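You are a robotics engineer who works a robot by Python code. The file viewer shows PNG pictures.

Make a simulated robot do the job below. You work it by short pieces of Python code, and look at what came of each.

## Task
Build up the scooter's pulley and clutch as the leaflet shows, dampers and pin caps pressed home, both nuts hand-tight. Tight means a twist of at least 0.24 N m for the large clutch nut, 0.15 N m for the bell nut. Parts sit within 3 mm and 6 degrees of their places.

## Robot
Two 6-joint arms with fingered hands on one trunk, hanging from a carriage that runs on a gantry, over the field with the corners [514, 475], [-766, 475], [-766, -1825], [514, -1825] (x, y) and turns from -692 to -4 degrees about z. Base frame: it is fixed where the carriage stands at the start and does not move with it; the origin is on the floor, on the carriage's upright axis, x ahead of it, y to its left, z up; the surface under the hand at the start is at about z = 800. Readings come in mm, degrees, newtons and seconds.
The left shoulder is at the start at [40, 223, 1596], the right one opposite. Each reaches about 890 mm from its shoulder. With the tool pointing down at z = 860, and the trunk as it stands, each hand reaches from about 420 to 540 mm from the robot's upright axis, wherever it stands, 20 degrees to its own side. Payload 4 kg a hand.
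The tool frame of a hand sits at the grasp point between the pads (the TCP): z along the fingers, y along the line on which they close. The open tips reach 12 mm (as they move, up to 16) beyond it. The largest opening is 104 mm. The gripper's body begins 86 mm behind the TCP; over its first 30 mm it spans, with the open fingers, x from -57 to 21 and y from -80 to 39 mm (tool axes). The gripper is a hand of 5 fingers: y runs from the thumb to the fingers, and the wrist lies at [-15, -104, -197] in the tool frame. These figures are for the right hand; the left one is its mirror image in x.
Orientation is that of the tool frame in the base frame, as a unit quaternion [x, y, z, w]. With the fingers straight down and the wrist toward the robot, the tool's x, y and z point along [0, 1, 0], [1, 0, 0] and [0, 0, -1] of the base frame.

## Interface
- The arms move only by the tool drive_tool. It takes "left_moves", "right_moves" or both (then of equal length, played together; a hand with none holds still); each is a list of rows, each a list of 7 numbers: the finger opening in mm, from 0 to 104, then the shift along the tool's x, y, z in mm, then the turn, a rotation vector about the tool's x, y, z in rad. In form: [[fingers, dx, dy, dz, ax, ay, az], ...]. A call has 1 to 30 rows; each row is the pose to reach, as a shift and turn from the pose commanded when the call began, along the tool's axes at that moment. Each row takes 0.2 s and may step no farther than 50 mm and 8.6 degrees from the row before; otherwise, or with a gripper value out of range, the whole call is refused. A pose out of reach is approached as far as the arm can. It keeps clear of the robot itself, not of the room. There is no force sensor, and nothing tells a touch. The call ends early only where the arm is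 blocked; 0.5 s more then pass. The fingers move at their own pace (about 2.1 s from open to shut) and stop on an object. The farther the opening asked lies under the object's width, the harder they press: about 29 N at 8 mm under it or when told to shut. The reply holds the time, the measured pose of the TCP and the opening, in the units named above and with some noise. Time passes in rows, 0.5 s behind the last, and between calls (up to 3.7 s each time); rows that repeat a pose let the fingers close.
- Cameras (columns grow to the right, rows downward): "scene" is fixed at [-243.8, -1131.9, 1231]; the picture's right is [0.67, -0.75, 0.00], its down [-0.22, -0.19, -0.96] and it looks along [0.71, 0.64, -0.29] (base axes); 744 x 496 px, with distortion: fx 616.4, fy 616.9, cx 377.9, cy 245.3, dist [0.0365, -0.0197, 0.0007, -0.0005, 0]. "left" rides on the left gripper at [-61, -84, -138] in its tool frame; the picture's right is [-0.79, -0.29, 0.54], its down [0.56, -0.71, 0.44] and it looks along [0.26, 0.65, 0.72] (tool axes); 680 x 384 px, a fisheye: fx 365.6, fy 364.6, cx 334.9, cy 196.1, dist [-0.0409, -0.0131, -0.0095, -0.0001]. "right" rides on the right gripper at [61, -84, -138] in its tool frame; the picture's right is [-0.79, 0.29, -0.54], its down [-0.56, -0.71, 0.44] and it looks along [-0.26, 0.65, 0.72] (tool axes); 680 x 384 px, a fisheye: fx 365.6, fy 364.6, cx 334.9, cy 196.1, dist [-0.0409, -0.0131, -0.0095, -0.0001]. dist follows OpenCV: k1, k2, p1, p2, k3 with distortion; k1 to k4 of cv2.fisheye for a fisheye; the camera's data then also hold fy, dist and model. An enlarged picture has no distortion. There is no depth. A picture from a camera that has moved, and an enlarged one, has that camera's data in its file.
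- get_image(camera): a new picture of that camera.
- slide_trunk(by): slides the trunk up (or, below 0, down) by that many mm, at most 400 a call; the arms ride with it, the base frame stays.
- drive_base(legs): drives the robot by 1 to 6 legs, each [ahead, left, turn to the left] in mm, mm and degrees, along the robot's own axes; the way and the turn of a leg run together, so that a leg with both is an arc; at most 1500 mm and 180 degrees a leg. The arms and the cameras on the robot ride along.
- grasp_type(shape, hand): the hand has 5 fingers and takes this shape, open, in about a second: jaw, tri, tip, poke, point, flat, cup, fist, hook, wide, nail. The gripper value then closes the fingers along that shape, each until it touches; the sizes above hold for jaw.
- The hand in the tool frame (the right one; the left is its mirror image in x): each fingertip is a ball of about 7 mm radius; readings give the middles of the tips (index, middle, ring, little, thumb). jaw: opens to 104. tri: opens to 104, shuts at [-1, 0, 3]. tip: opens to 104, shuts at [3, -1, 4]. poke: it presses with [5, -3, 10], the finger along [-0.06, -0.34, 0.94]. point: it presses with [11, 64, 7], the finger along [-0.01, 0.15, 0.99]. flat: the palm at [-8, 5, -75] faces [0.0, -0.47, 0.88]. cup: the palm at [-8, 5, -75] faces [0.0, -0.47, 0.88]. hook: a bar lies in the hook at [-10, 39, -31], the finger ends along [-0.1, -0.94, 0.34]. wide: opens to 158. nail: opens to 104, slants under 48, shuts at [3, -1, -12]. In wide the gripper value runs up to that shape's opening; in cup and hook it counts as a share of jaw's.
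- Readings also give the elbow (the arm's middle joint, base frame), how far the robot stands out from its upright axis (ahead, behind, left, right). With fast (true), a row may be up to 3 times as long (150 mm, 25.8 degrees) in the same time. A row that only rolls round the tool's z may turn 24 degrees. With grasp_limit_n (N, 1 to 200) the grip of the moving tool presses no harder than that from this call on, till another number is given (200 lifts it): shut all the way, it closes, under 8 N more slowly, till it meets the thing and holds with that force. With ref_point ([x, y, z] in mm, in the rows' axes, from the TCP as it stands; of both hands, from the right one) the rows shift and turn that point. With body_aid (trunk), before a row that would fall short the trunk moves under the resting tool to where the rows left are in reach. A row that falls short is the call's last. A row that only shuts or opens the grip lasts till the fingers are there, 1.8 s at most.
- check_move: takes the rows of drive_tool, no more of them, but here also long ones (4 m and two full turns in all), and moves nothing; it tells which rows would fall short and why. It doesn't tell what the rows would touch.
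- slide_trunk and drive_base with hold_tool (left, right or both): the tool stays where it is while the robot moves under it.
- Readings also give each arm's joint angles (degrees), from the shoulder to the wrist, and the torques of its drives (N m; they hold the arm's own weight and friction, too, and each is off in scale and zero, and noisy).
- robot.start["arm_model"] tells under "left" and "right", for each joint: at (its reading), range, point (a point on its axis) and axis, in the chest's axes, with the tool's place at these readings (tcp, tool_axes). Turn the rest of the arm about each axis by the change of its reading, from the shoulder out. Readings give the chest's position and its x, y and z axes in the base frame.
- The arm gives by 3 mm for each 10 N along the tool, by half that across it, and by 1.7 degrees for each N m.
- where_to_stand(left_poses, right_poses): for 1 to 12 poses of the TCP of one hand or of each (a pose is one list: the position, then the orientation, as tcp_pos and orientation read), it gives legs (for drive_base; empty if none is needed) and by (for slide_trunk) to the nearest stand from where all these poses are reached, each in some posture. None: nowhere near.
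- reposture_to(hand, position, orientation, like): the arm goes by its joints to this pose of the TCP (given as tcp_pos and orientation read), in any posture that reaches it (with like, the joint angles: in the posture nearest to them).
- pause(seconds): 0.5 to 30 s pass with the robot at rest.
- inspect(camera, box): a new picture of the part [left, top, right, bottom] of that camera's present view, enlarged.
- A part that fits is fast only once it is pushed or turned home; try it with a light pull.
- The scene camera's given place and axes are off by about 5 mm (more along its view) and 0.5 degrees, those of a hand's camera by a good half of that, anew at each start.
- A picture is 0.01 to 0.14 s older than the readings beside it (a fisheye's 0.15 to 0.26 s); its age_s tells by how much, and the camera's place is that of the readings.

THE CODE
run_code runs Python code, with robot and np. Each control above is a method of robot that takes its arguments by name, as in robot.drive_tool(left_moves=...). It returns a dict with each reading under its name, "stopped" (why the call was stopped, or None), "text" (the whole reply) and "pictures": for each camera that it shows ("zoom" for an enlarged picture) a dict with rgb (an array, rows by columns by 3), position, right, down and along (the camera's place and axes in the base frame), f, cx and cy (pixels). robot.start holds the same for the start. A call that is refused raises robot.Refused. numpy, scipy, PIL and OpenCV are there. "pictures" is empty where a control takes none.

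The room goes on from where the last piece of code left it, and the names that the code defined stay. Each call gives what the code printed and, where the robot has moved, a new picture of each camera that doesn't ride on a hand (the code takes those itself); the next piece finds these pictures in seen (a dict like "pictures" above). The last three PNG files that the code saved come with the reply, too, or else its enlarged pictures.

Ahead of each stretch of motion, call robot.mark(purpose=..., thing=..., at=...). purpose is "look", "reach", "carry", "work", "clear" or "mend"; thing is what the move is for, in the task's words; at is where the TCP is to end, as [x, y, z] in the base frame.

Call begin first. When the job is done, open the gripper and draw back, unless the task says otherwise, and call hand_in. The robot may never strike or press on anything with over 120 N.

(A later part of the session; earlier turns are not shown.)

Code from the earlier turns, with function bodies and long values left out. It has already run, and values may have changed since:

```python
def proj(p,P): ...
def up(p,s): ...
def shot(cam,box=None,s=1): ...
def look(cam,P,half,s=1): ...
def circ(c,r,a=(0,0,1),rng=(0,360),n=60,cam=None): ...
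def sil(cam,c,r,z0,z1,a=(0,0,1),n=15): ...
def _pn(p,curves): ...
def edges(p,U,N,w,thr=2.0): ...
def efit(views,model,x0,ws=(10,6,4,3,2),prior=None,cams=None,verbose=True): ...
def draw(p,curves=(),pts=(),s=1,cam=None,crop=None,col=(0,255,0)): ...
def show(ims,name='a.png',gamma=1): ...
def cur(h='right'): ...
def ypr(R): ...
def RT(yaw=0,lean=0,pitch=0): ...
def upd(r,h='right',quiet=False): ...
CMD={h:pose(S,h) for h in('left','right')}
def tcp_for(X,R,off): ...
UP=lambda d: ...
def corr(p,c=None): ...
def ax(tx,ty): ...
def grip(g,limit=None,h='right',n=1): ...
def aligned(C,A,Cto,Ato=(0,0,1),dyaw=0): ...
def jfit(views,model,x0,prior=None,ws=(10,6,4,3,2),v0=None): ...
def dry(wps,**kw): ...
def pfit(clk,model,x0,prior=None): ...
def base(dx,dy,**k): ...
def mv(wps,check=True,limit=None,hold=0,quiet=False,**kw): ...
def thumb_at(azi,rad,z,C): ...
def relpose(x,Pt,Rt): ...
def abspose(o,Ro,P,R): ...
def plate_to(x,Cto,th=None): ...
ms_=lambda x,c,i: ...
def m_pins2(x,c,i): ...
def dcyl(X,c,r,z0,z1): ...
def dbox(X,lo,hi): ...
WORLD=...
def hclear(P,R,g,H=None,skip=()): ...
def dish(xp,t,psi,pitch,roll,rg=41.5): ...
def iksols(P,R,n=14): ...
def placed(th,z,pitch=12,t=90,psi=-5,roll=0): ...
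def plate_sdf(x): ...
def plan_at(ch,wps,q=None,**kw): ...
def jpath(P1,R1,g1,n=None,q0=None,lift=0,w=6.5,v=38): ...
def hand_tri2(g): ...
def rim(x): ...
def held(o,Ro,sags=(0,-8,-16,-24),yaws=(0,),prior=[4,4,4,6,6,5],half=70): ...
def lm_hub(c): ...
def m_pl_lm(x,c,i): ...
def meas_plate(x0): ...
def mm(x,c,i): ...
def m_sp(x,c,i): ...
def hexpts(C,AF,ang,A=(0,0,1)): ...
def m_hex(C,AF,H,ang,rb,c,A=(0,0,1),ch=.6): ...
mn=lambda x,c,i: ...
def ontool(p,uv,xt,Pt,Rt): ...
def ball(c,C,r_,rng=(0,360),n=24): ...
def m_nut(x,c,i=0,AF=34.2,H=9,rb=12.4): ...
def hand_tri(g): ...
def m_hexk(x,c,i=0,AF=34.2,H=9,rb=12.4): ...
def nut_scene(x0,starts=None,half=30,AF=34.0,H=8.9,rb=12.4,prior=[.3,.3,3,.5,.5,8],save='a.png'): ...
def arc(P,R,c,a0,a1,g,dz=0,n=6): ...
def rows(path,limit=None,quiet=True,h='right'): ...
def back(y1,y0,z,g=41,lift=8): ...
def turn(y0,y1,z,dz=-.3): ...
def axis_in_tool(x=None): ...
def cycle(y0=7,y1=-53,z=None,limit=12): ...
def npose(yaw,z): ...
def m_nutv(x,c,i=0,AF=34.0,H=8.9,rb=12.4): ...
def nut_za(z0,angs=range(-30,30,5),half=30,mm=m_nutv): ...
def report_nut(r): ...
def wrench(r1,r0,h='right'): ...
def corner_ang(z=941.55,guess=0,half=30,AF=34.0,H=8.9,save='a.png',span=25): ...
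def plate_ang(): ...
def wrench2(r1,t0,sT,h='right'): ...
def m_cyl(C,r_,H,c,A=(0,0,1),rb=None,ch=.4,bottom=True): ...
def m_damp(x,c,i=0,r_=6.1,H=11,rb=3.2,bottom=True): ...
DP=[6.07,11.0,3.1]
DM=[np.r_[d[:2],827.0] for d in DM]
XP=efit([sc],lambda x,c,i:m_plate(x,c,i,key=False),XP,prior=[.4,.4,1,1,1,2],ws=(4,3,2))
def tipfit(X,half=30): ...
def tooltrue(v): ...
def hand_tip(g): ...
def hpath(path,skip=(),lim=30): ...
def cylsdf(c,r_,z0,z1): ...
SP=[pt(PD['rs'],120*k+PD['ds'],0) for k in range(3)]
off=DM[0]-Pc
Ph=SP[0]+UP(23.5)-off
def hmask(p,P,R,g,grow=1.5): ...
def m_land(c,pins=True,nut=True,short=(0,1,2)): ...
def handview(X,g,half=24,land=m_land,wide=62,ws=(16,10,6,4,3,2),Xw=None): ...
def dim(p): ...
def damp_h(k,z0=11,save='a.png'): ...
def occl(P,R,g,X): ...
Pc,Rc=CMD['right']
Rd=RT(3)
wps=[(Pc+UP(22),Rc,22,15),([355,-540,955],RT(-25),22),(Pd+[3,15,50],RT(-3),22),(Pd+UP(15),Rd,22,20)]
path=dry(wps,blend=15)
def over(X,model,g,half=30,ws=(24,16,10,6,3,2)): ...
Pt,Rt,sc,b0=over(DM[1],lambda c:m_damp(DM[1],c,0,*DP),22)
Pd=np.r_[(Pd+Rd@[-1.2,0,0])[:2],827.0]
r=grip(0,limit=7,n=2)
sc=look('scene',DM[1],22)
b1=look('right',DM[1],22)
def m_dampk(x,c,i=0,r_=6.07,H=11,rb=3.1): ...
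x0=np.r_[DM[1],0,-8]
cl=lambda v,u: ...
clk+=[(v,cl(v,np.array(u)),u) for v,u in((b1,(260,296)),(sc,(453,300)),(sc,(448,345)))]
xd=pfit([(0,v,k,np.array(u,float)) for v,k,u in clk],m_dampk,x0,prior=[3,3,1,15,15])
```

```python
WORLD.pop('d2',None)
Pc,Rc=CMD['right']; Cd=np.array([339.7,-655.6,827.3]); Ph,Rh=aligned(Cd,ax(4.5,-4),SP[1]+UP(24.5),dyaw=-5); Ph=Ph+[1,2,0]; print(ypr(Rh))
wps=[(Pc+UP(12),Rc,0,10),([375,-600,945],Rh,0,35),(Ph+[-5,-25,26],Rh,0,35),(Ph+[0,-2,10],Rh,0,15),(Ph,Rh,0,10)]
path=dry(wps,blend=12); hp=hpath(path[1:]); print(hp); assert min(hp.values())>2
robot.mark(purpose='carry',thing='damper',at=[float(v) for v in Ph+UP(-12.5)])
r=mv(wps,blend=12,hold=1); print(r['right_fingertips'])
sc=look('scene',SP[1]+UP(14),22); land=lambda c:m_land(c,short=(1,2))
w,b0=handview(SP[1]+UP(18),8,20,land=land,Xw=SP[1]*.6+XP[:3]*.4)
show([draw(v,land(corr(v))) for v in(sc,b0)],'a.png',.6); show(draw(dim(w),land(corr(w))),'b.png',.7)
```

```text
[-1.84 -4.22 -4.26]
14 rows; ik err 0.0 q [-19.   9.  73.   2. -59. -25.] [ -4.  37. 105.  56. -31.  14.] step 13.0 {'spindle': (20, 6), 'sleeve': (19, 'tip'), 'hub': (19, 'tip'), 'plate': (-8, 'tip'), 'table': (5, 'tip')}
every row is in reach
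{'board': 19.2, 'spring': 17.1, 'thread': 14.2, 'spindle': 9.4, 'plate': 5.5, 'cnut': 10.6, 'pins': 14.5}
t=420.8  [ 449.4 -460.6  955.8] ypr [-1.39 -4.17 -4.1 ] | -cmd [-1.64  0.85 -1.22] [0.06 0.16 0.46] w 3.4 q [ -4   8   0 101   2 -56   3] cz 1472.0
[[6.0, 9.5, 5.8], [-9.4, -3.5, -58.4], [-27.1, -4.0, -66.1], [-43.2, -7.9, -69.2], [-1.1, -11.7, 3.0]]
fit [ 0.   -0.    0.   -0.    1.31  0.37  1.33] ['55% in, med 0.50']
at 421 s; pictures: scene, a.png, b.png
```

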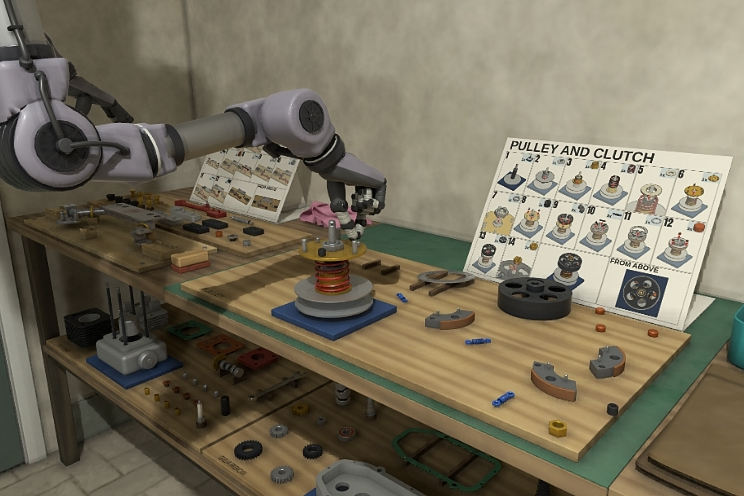

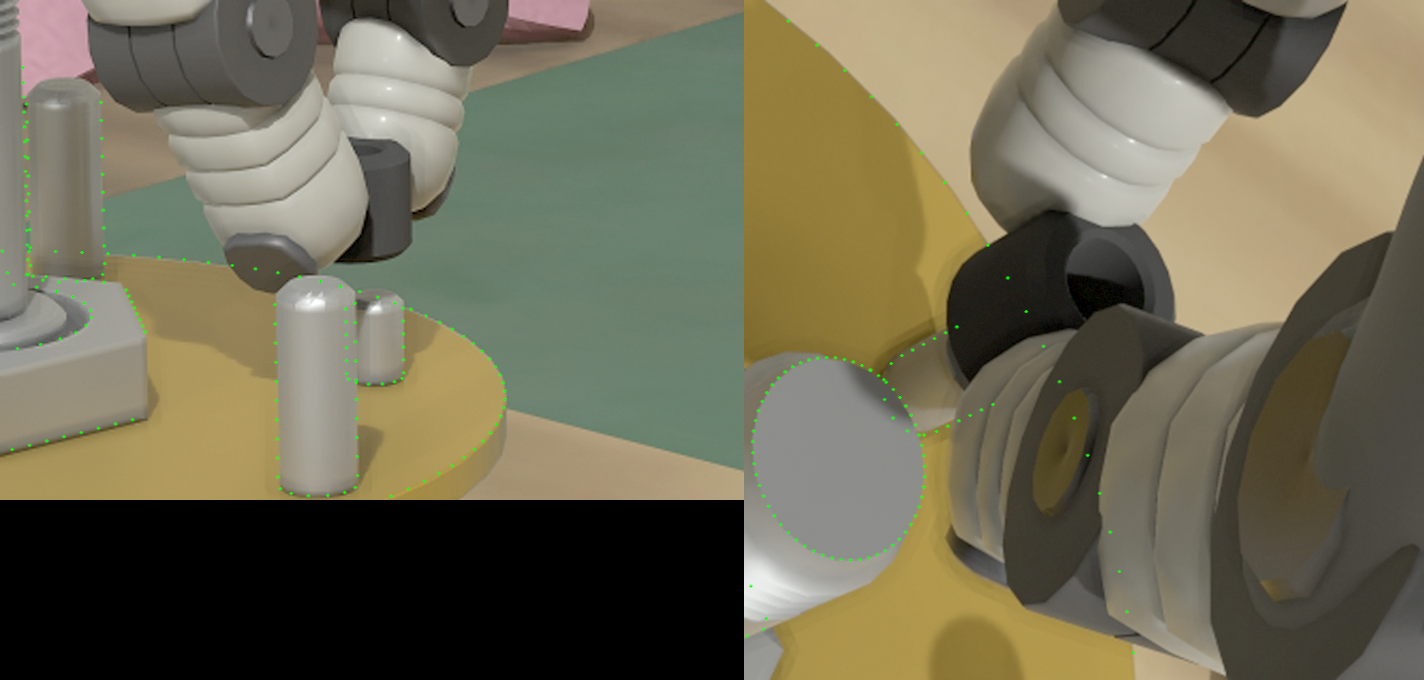

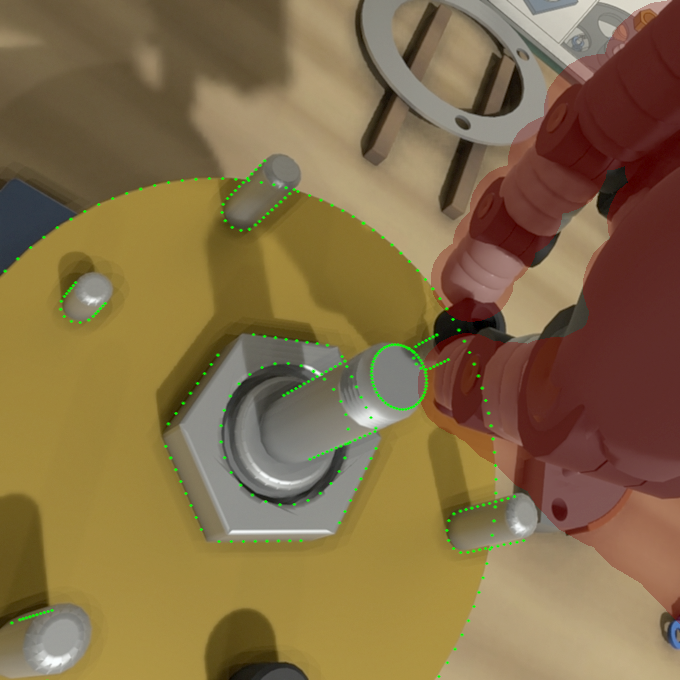

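```python
def damp_clicks(x0,circs,sils,prior=[4,4,3,8,8]):
    cl=lambda v,u:min((3,4),key=lambda k:np.linalg.norm(proj(corr(v),m_dampk(x0,corr(v))[k]).mean(0)-u))
    clk=circs+[(v,cl(v,np.array(u)),u) for v,u in sils]
    return pfit([(0,v,k,np.array(u,float)) for v,k,u in clk],m_dampk,x0,prior=prior)
x0=np.r_[SP[1]+[-1,1,24.5],0,0]
xd=damp_clicks(x0,[(b0,0,(321,275)),(b0,0,(350,239)),(b0,0,(401,290)),(b0,0,(335,306)),(b0,1,(431,300)),(b0,1,(412,240)),(b0,2,(203,322)),(b0,2,(215,272)),(b0,2,(222,383)),(sc,2,(375,258)),(sc,2,(400,252)),(sc,5,(385,139)),(sc,0,(383,149))],[(b0,(280,228)),(sc,(411,160)),(sc,(411.5,238))])
bot=xd[:3]-ax(*xd[3:])*11-SP[1]; print(bot)
show([draw(v,m_dampk(xd,corr(v))) for v in(sc,b0)],'a.png',.6)
```

```text
pfit [ 449.91 -459.15  957.69    3.09    1.1 ] rms 2.3
[-1.05  1.25 14.08]
at 421 s; pictures: a.png
```

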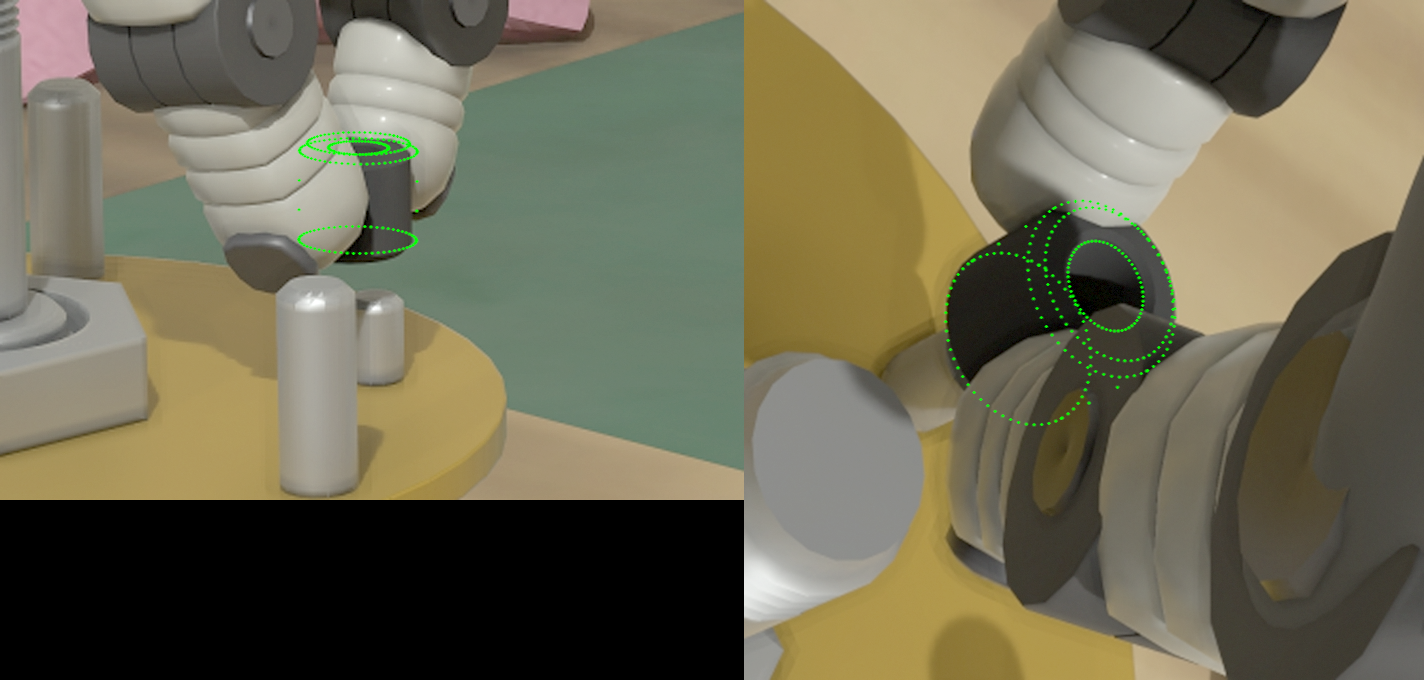

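```python
sc=look('scene',SP[1]+UP(17),14)
w,b0=handview(SP[1]+UP(18),8,20,land=land,Xw=SP[1]*.6+XP[:3]*.4)
show([draw(v,land(corr(v))+[circ(SP[1]+UP(9),2.1)]) for v in(sc,b0)],'a.png',.6)
```

```text
fit [ 0.   -0.    0.   -0.    1.32  0.38  1.34] ['56% in, med 0.50']
at 421 s; pictures: a.png
```

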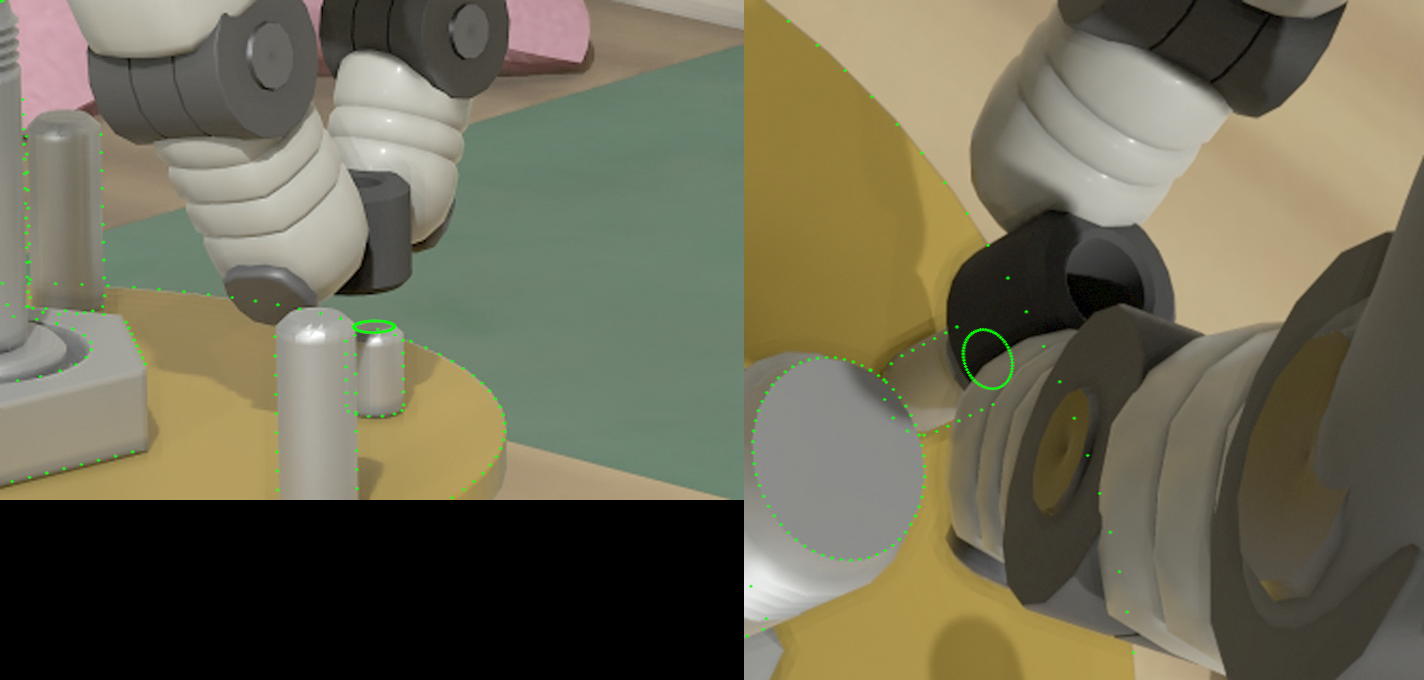

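```python
sc3=up(sc,2); f2=lambda u:((u[0]+.5)*2-.5,(u[1]+.5)*2-.5)
def m_dampk(x,c,i=0,r_=6.05,H=11,rb=3.1):
    A=ax(*x[3:5]); C=np.array(x[:3],float); s=sil(c,C,r_,-H+.8,-.8,A,n=4)
    return [circ(C-A*.45,rb,A),circ(C-A*.8,r_,A),circ(C-A*(H-.8),r_,A),s[0],s[1],circ(C,r_-.8,A),circ(C-A*H,r_-.8,A)]
xd=damp_clicks(xd,[(b0,0,(321,275)),(b0,0,(350,239)),(b0,0,(401,290)),(b0,0,(335,306)),(b0,1,(431,300)),(b0,1,(412,240)),(b0,2,(203,322)),(b0,2,(215,272)),(b0,2,(222,383)),(sc3,6,f2((355,295))),(sc3,6,f2((380,293))),(sc3,5,f2((370,171))),(sc3,0,f2((383,181)))],[(b0,(280,228)),(sc3,f2((411,192))),(sc3,f2((411.2,230))),(sc3,f2((411.5,270)))])
bot=xd[:3]-ax(*xd[3:])*11-SP[1]; print(bot)
show([draw(v,m_dampk(xd,corr(v))) for v in(sc,b0)],'a.png',.6)
```

```text
pfit [ 449.76 -459.03  957.61    4.42    1.48] rms 3.6
[-1.45  1.3  14.02]
at 421 s; pictures: a.png
```

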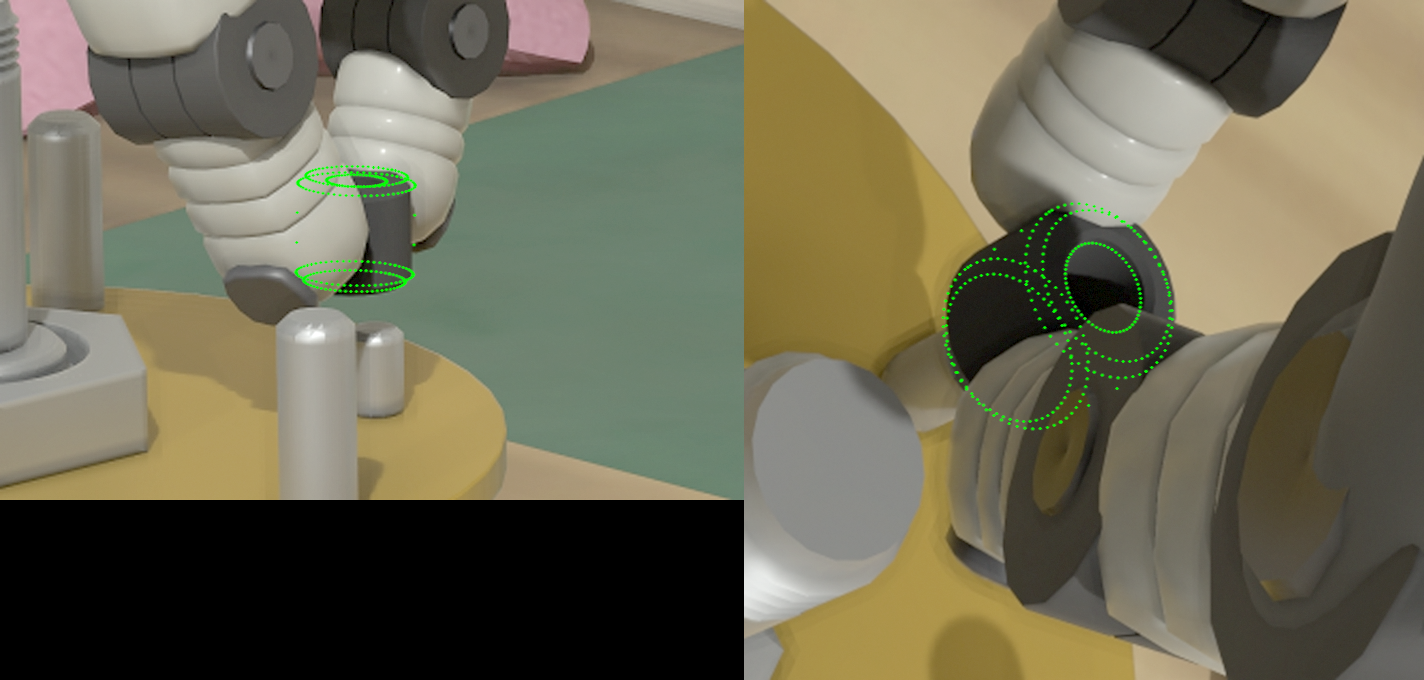

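```python
Pc,Rc=CMD['right']; P1=Pc+[1.5,-1.35,-2]; R2=RT(-1.8,-2,-1)
r=mv([(P1,Rc,0,1.6),(P1+UP(-6),Rc,0,2),(P1+[-.4,-.2,-11],R2,0,2.2)],blend=.5,hold=1); print(r['right_fingertips'],r['right_joint torques'])
sc=look('scene',SP[1]+UP(10),22); show(draw(sc,m_damp(SP[1]+UP(11),corr(sc),0,*DP)),'a.png',.6)
```

```text
t=423.1  [ 451.5 -461.   944.6] ypr [-1.6  -1.93 -1.16] | -cmd [-0.64  2.    0.58] [ 0.07 -0.16  0.2 ] w 3.3 q [ -2  10   0  98   6 -58   3] cz 1472.0
[[6.0, 9.5, 5.8], [-9.4, -3.5, -58.4], [-27.1, -4.0, -66.1], [-43.2, -7.9, -69.2], [-1.1, -11.7, 3.0]] [9.1, 3.58, 0.23, 7.82, -1.05, 0.72, -0.14]
at 423 s; pictures: scene, a.png
```

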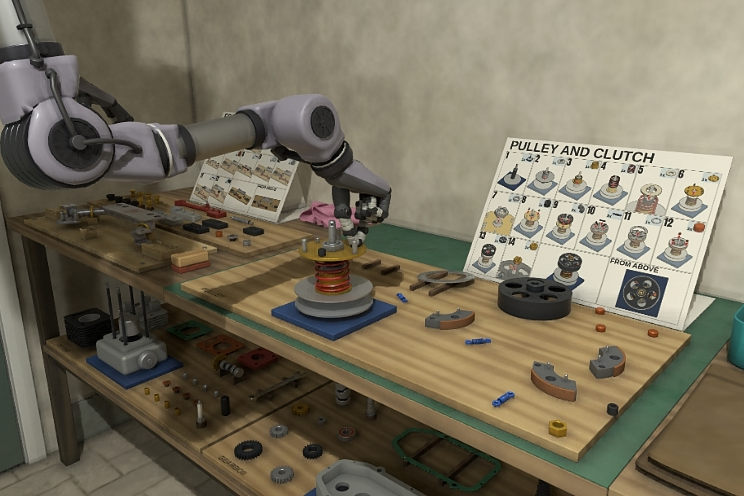

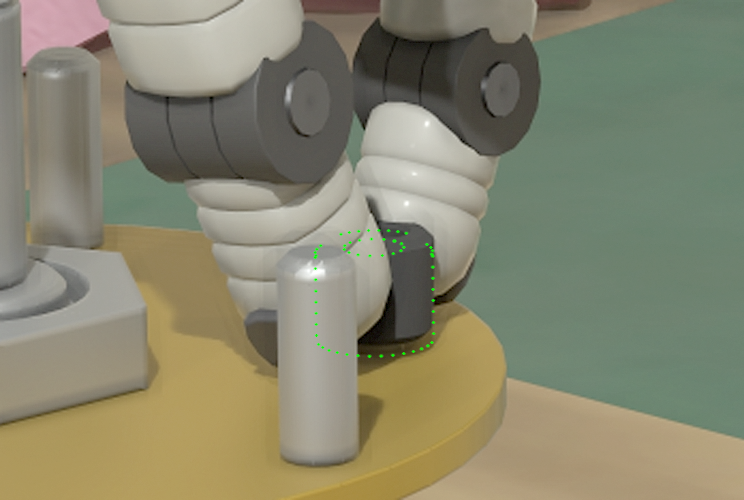

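```python
def press_pull(k,thing,X,model,d=4.0,lim=18):
    Pc,Rc=CMD['right']; robot.mark(purpose='work',thing=thing,at=[float(v) for v in Pc+UP(-d)])
    r=rows([(Pc,Rc,0)]*2+[(Pc+UP(-d*s),Rc,0) for s in(.28,.56,.84,1,1)],limit=lim,quiet=False); print(np.array(r['right_fingertips'])[[0,4]].ravel(),r['right_joint torques'])
    s1=look('scene',X,22); Pc,Rc=CMD['right']
    r=rows([(Pc+UP(1),Rc,0)]*2+[(Pc+UP(e),Rc,0) for e in(2.5,4,5.5,7,7)],limit=3,quiet=False); print(np.array(r['right_fingertips'])[[0,4]].ravel(),r['right_joint torques'])
    s2=look('scene',X,22); show([draw(s,model(corr(s)))[:,150:600] for s in(s1,s2)],'a.png',.6); return r
r=press_pull(1,'damper',SP[1]+UP(10),lambda c:m_damp(SP[1]+UP(11),c,0,*DP))
```

```text
t=424.6  [ 450.6 -462.1  942.5] ypr [-1.44 -1.85 -1.4 ] | -cmd [-1.54  0.9   2.48] [ 0.14 -0.4   0.37] w 2.4 q [ -2  10   0  98   6 -58   3] cz 1472.1
[ 5.6  8.1  4.  -2.1 -9.8  3.3] [7.17, 4.75, -0.18, 5.63, -0.96, 0.18, -0.26]
t=426.4  [ 452.  -461.2  945.7] ypr [-1.6  -2.01 -1.08] | -cmd [-0.14  1.8  -1.32] [-0.01 -0.08  0.2 ] w 4.4 q [ -2  10   0  99   6 -59   3] cz 1472.0
[  6.4   9.9   4.4   0.3 -12.5   2.5] [9.74, 4.36, 0.08, 7.8, -0.98, 0.55, -0.11]
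at 426 s; pictures: scene, a.png
```

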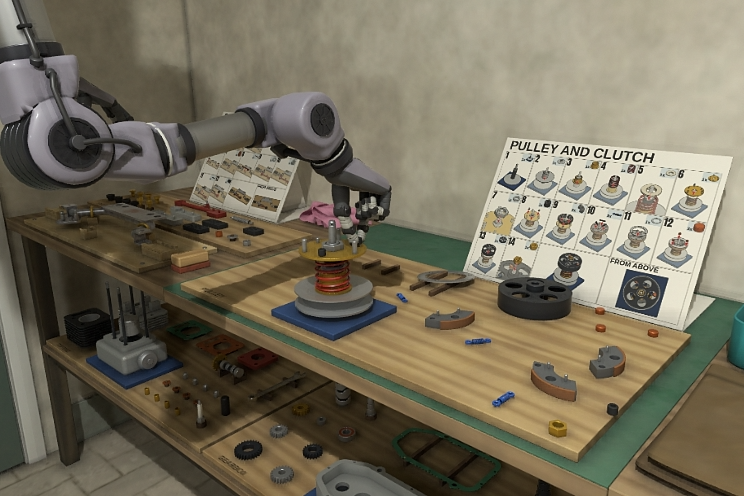

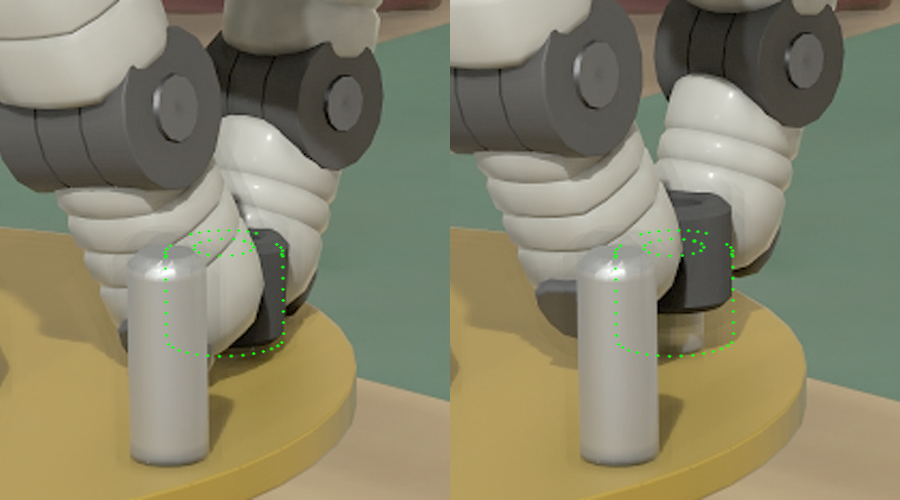

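```python
Pc,Rc=CMD['right']; robot.mark(purpose='mend',thing='damper',at=[float(v) for v in Pc+UP(-4)])
r=rows([(Pc+UP(d),Rc,0) for d in(2,4.5,5.5,4,1.5,-1,-2.5,-3)],limit=6,quiet=False)
Pc,Rc=CMD['right']; R3=RT(-1.8,-1,1)
r=rows([(Pc,Rc,17),(Pc+UP(2.3),R3,17),(Pc+UP(2.3),R3,17),(Pc+UP(2.3),R3,0)],limit=6,quiet=False); print(np.array(r['right_fingertips'])[[0,4]].ravel())
sc=look('scene',SP[1]+UP(10),22); show(draw(sc,m_damp(SP[1]+UP(11),corr(sc),0,*DP)),'b.png',.6)
```

```text
t=428.3  [ 452.1 -462.8  942.9] ypr [-1.6  -2.01 -1.08] | -cmd [-0.04  0.2  -1.12] [-0.01 -0.08  0.2 ] w 4.5 q [ -2  10   0  98   6 -58   3] cz 1472.0
t=431.2  [ 451.  -461.1  947.1] ypr [-1.47 -0.99  1.12] | -cmd [-1.14  1.9   0.78] [0.02 0.12 0.33] w 7.4 q [  0  10   0  98   8 -62   3] cz 1472.0
[  5.4  10.6   3.6  -1.  -10.3   2.6]
at 431 s; pictures: scene, b.png
```

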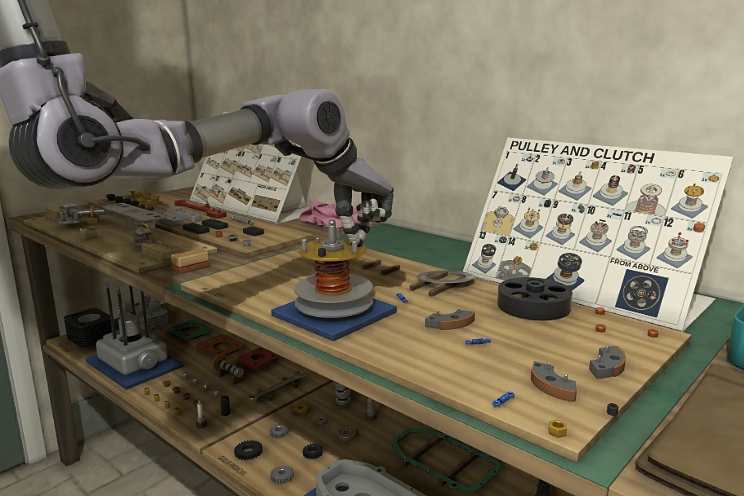

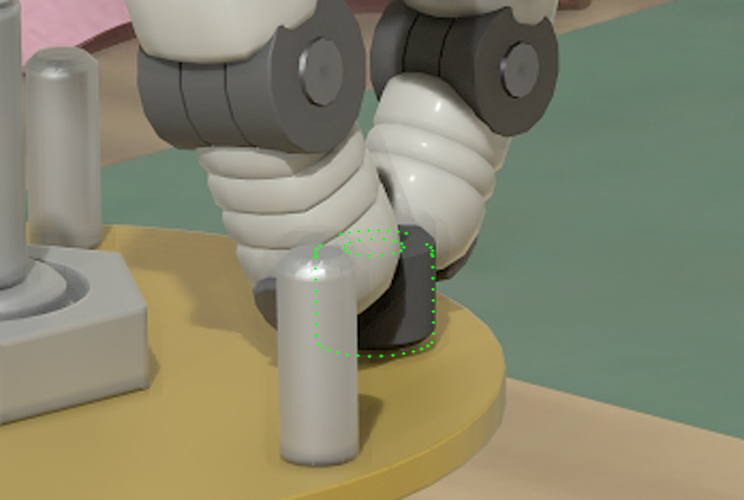

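```python
r=press_pull(1,'damper',SP[1]+UP(10),lambda c:m_damp(SP[1]+UP(11),c,0,*DP),d=5,lim=12)
```

```text
t=432.9  [ 454.4 -463.6  946.9] ypr [-1.47 -0.9   0.88] | -cmd [ 2.26 -0.6   5.58] [ 0.09 -0.12  0.33] w 7.0 q [  0  10   0  98   8 -62   3] cz 1472.1
[ 7.   3.6  2.  -0.7 -4.8  0.8] [5.72, 3.66, 0.28, 3.37, -0.7, -0.16, -0.22]
t=434.4  [ 452.6 -462.   948.9] ypr [-1.3  -0.9   1.04] | -cmd [0.46 1.   0.58] [0.1  0.04 0.49] w 8.7 q [  0  10   0  98   8 -62   3] cz 1471.9
[ 5.8  6.6  2.1 -0.1 -4.5  1. ] [8.73, 3.47, -0.17, 7.24, -0.76, 0.49, -0.08]
at 434 s; pictures: scene, a.png
```

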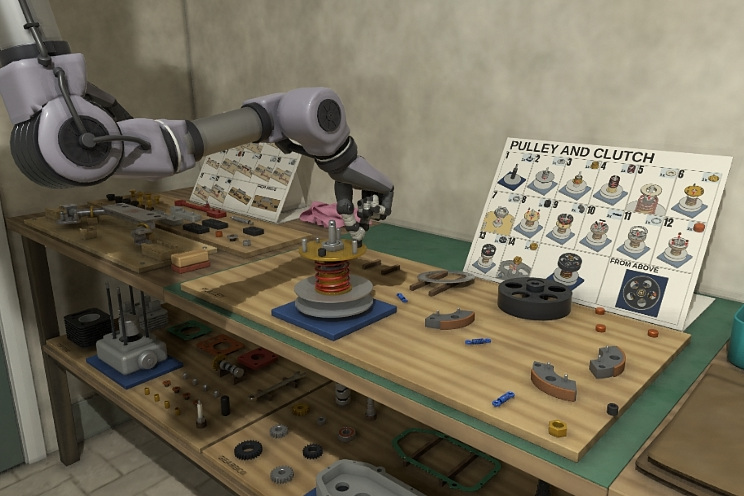

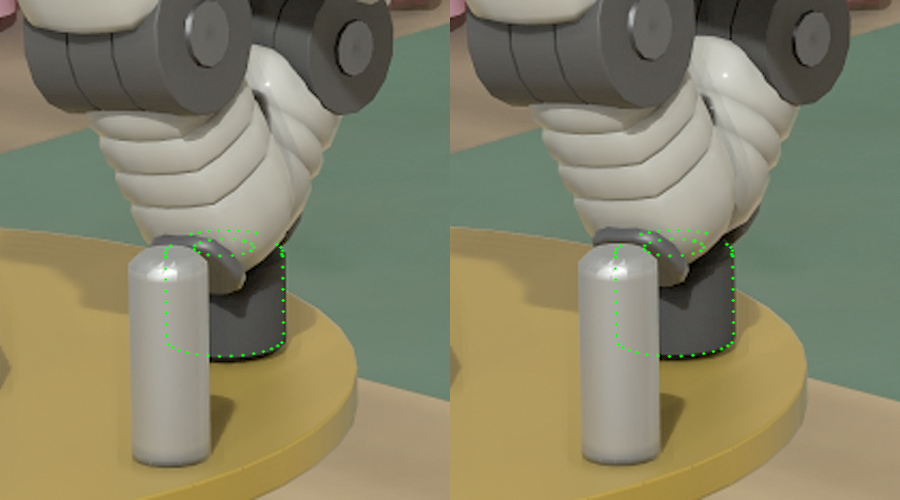

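```python
Pc,Rc=CMD['right']; robot.mark(purpose='work',thing='damper',at=[float(v) for v in Pc])
P1=np.r_[Pc[:2]+[-.5,0],943.2]
r=rows([(Pc,Rc,19),(Pc+UP(-3),Rc,19),(P1,Rc,19),(P1,Rc,19),(P1,Rc,0),(P1,Rc,0)]+[(P1+UP(e),Rc,0) for e in(1.5,3,4.5,4.5)],limit=3,quiet=False); print(np.array(r['right_fingertips'])[[0,4]].ravel(),r['right_joint torques'])
sc=look('scene',SP[1]+UP(10),22); show(draw(sc,m_damp(SP[1]+UP(11),corr(sc),0,*DP)),'b.png',.6)
```

```text
t=438.8  [ 450.5 -462.2  947.3] ypr [-1.3  -0.9   1.04] | -cmd [-1.14  0.8  -0.4 ] [0.1  0.04 0.49] w 4.0 q [ -1  10   0  98   8 -62   3] cz 1472.0
[  5.9   9.8   4.8  -0.3 -10.2   3.6] [8.48, 5.18, -0.25, 6.63, -1.15, 0.3, -0.17]
at 439 s; pictures: scene, b.png
```

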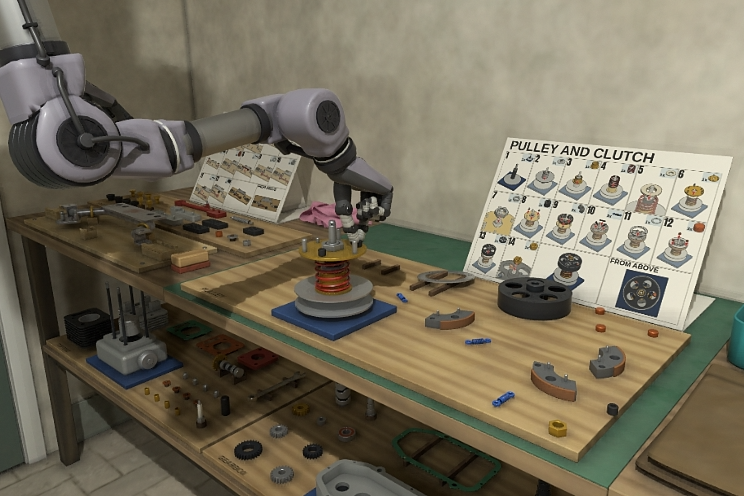

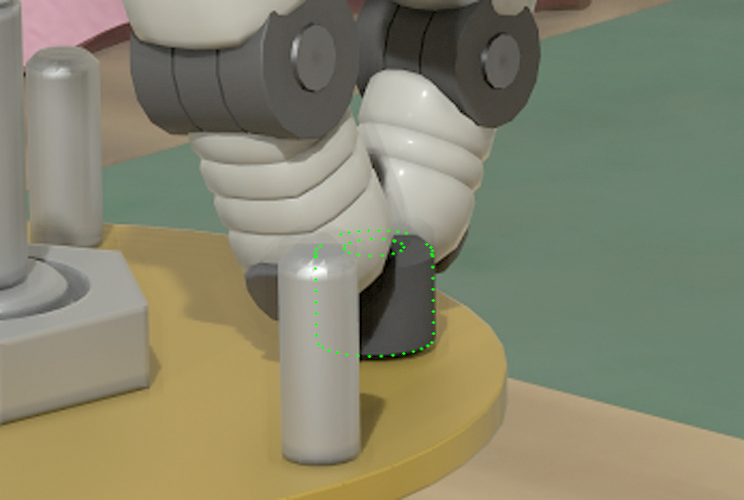

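```python
WORLD['dp1']=cylsdf(SP[1],6.1,932,943.7)
Pc,Rc=CMD['right']; Rd=RT(10); Pd=np.r_[tcp_for(DM[2],Rd,[2.5,-1,0])[:2],827.0]
robot.mark(purpose='reach',thing='damper',at=[float(v) for v in Pd])
wps=[(Pc+UP(25),Rc,22,12),([452,-545,960],RT(5),22),([445,-610,905],Rd,22)]
path=dry(wps,blend=15); hp=hpath(path[1:]); print(hp); assert min(hp.values())>2
r=mv(wps,blend=15)
r=base(0,-262)
wps=[(Pd+[2,4,45],Rd,22),(Pd+UP(15),Rd,22,20)]
path=dry(wps,blend=10); print(hpath(path))
r=mv(wps,blend=10,hold=1)
Pt,Rt,sc,b0=over(DM[2],lambda c:m_damp(DM[2],c,0,*DP),22,ws=(30,20,12,6,3,2))
```

```text
9 rows; ik err 0.0 q [ -1.  11.  78.   8. -65. -22.] [  2.  32. 102.  46. -47.   4.] step 9.0 {'spindle': (21, 'tip'), 'sleeve': (17, 'tip'), 'hub': (16, 'tip'), 'plate': (-8, 'tip')}
every row is in reach
{'spring': 24.8, 'thread': 18.6, 'spindle': 14.9, 'plate': 11.3, 'cnut': 15.8, 'pins': 11.4, 'dp1': 10.5}
t=441.1  [ 444.6 -608.   904. ] ypr [10.14 -0.07  0.09] | -cmd [-0.4  2.  -1. ] [-0.09  0.07  0.14] w 21.7 q [  2  32   0  78  46 -47 -22] cz 1472.0
base [ -23.7 -126.6   -0.1] -> [ -30.6 -391.3   -0.4]
t=443.2  [ 441.6 -874.5  904.4] ypr [ 9.98 -0.07  0.09] | -cmd [0. 0. 0.] [-0.04  0.04 -0.01] w 21.7 q [  2  32   0  78  46 -47 -22] cz 1472.2
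5 rows; ik err 0.0 q [  3.  31.  59.  48. -45. -40.] [  8.  32.  75.  56. -40. -26.] step 8.0 {'table': (16, 'tip')}
every row is in reach
{'board': 14.4, 'mat': 27.5}
t=445.1  [ 431.  -903.8  843.6] ypr [ 9.98 -0.07  0.09] | -cmd [ 0.32 -0.19  1.6 ] [-0.09  0.07 -0.02] w 21.7 q [  8  30   0  60  56 -40 -40] cz 1472.2
fit [ 0.   -0.    0.   -0.    0.87  0.64  0.63] ['66% in, med 0.49']
true-cmd [-1.19 -1.46  1.67] part in tool [ 3.76  0.45 16.67]
at 445 s; pictures: scene, a.png
```

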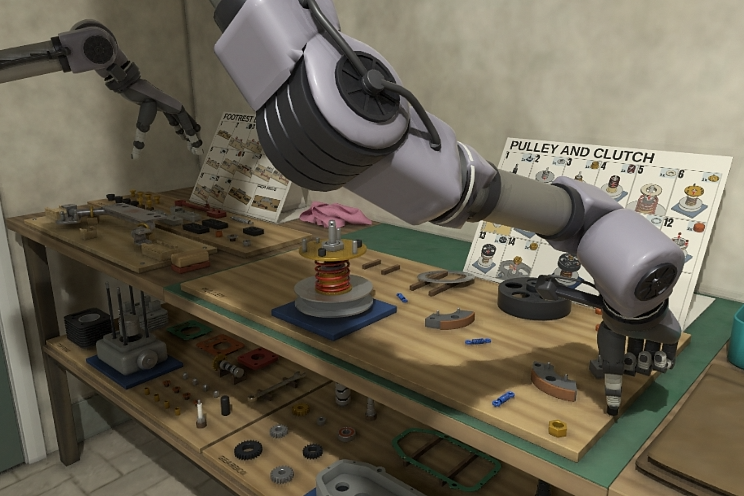

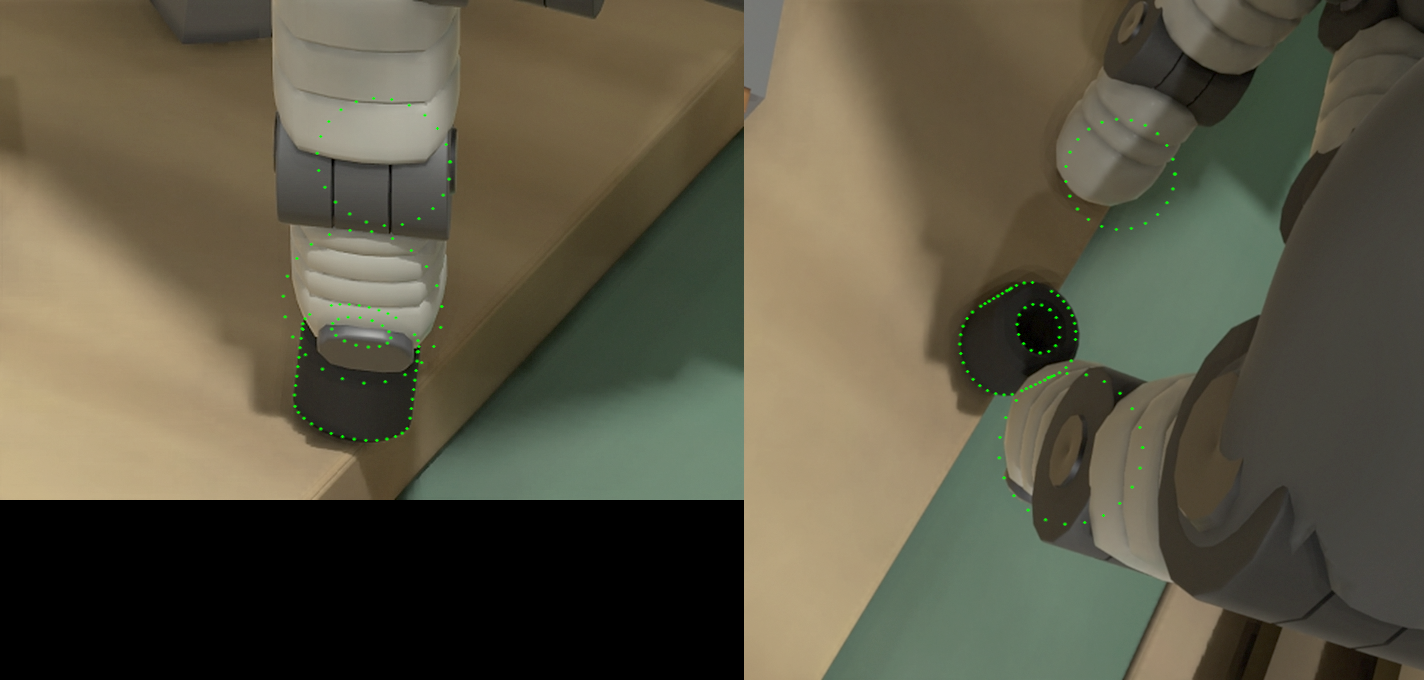

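```python
Pd=np.r_[(Pd+Rd@[1.35,.85,0])[:2],825.6]
r=mv([(Pd+UP(5),Rd,22,6),(Pd,Rd,22,3)],blend=1); print(r['right_fingertips'])
sc=look('scene',DM[2],24); b0=look('right',DM[2],30); b0['vp']=np.zeros(6); b0['mask']=hmask(b0,*cur(),22,.5)
jfit([b0],lambda x,c,i:m_damp(DM[2],c,0,*DP),[0.],ws=(30,20,12,6,3,2)); Pt,Rt=tooltrue(b0); print('true',Pt,'part in tool',Rt.T@(DM[2]-Pt))
show([draw(v,m_damp(DM[2],corr(v),0,*DP)) for v in(sc,b0)],'a.png',.7)
```

```text
t=446.5  [ 432.2 -901.1  826.5] ypr [ 9.98 -0.07  0.09] | -cmd [0.92 1.03 0.9 ] [-0.09  0.07 -0.02] w 21.4 q [ 11  29   0  54  57 -39 -44] cz 1472.2
[[7.5, 17.1, 3.5], [-10.0, -4.0, -46.5], [-26.0, -6.8, -55.4], [-41.9, -9.7, -62.0], [0.9, -19.3, 2.7]]
fit [ 0.    0.    0.   -0.    1.   -0.92  0.77] ['43% in, med 0.69']
true [ 431.86 -901.36  827.26] part in tool [ 0.5  -2.56  0.26]
at 447 s; pictures: scene, a.png
```

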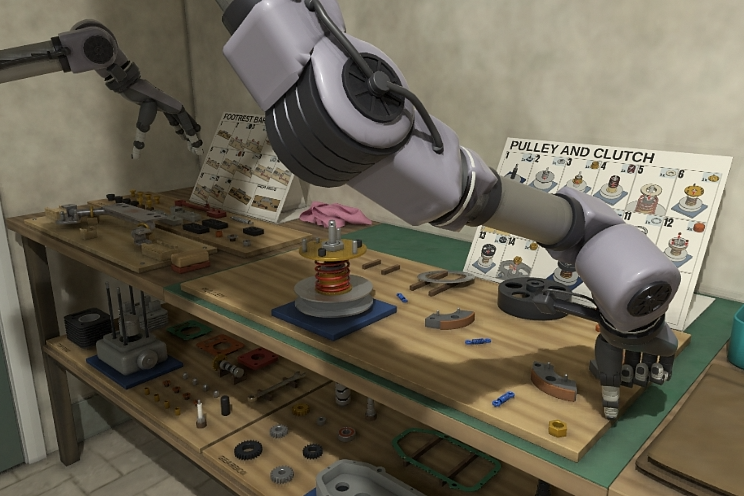

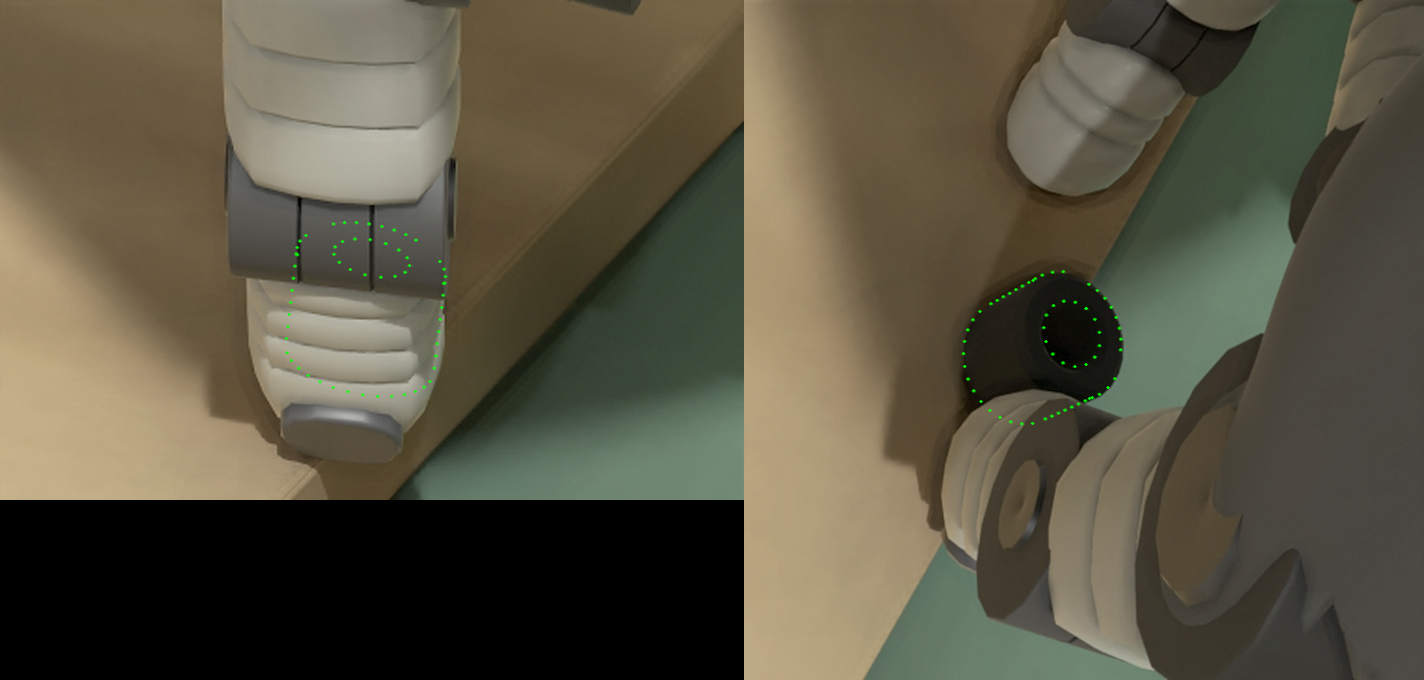

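```python
Pn_=Pd+Rd@[-1.8,-1.9,0]
r=rows([((Pd+Pn_)/2+UP(1.2),Rd,22),(Pn_+UP(1),Rd,22),(Pn_+UP(.1),Rd,22),(Pn_+UP(.1),Rd,22)],quiet=False); Pd=Pn_+UP(.1)
b0=look('right',DM[2],30); b0['vp']=np.zeros(6); b0['mask']=hmask(b0,*cur(),22,.5)
jfit([b0],lambda x,c,i:m_damp(DM[2],c,0,*DP),[0.],ws=(30,20,12,6,3,2)); Pt,Rt=tooltrue(b0); e=Rt.T@(DM[2]-Pt); print('true',Pt,'part in tool',e)
if np.linalg.norm(e[:2]-[2.4,-.4])<1.3: r=grip(0,limit=6,n=2)
sc=look('scene',DM[2],24); b1=look('right',DM[2],22); b1['vp']=b0['vp']
show([draw(v,m_damp(DM[2],corr(v),0,*DP)) for v in(b0,b1)],'a.png',.7)
```

```text
t=447.4  [ 430.5 -902.2  826.6] ypr [ 9.98 -0.07  0.09] | -cmd [0.78 2.03 0.9 ] [-0.09  0.07 -0.02] w 21.4 q [ 11  30   0  54  58 -39 -44] cz 1472.2
fit [ 0.    0.    0.   -0.    0.83 -1.26  1.28] ['45% in, med 0.92']
true [ 430.65 -902.16  827.04] part in tool [ 1.07 -1.23  0.04]
at 447 s; pictures: scene, a.png
```

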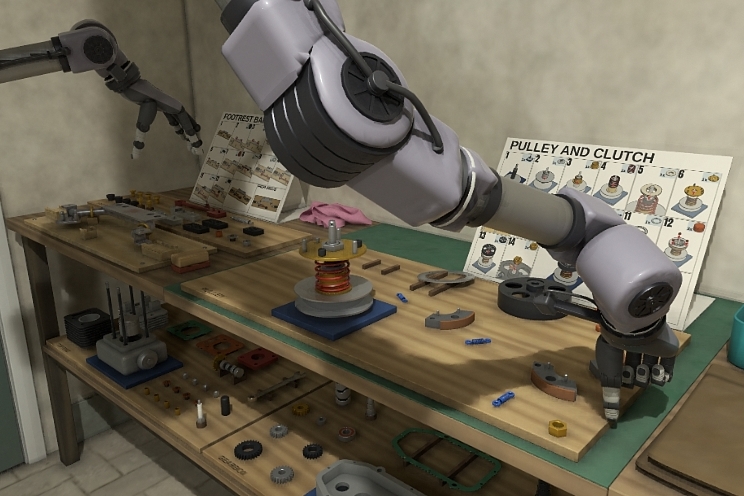

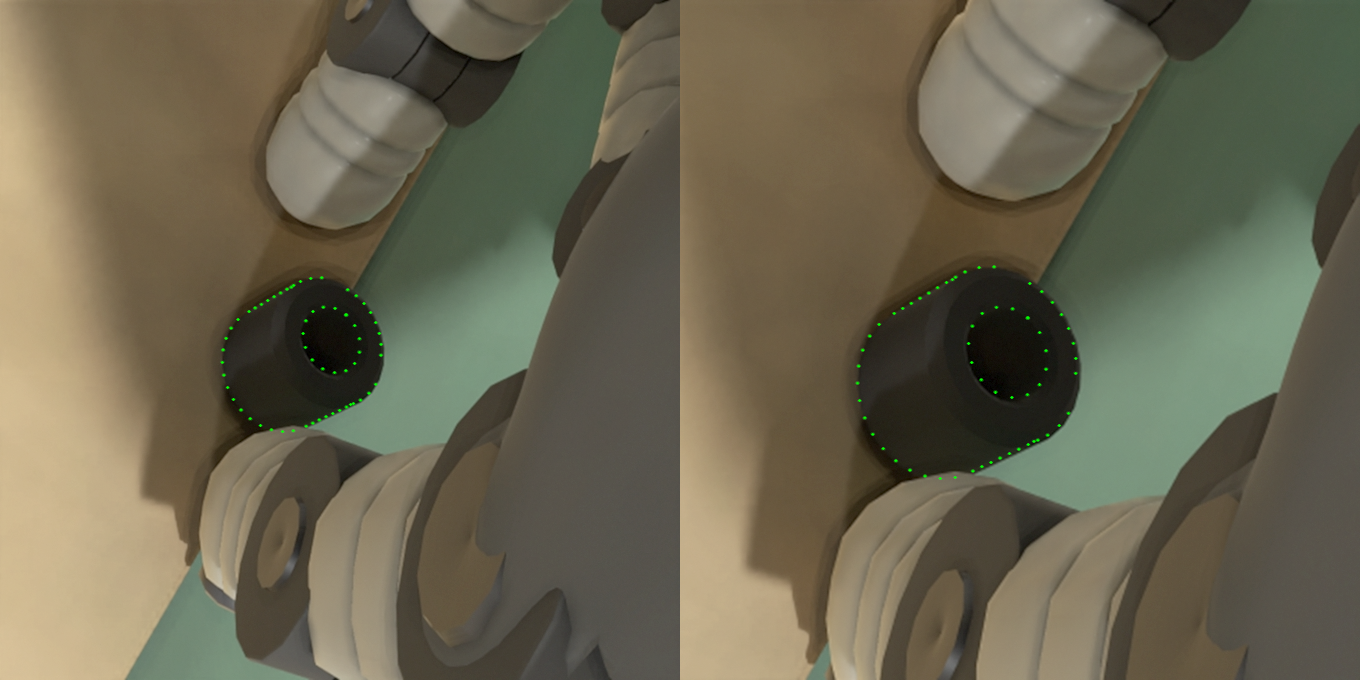

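```python
r=upd(robot.pause(seconds=.5)); print(r['right_fingertips'])
def toolcam(p):
    "the hand picture's camera in the tool frame"
    q={k:p[k] for k in p if k not in('vp',)}; q.update(position=np.array([61.,-84,-138]),right=TC[0],down=TC[1],along=TC[2]); return q
P,R=cur(); g_=shot('right'); TC=[R.T@np.array(g_[k]) for k in('right','down','along')]; print(TC,R.T@(np.array(g_['position'])-P))
BOX=[270,205,400,335]
bb=shot('right',BOX); cb=corr(toolcam(bb))
show(draw(bb,[ball(cb,[7,17.5,4],7),ball(cb,[0,-18.5,2.8],8)]+m_damp([2.4,-.4+1.9,0,0,0],cb,0,*DP)[:0]+[circ([2.1,1.5,.3],3.1),circ([2.1,1.5,1.1],6.07)],cam=cb),'b.png',.7)
sc=look('scene',DM[2],24); show(draw(sc,m_damp(DM[2],corr(sc),0,*DP)),'a.png',.7)
```

```text
t=447.9  [ 430.7 -902.4  826.7] ypr [ 9.98 -0.07  0.09] | -cmd [0.98 1.83 1.  ] [-0.09  0.07 -0.02] w 21.4 q [ 11  30   0  54  58 -39 -44] cz 1472.2
[[7.5, 17.1, 3.5], [-10.0, -4.0, -46.5], [-26.0, -6.8, -55.4], [-41.9, -9.7, -62.0], [0.9, -19.3, 2.7]]
[array([-0.79,  0.29, -0.54]), array([-0.56, -0.71,  0.44]), array([-0.26,  0.65,  0.72])] [  59.9   -84.88 -138.15]
at 448 s; pictures: scene, b.png, a.png
```

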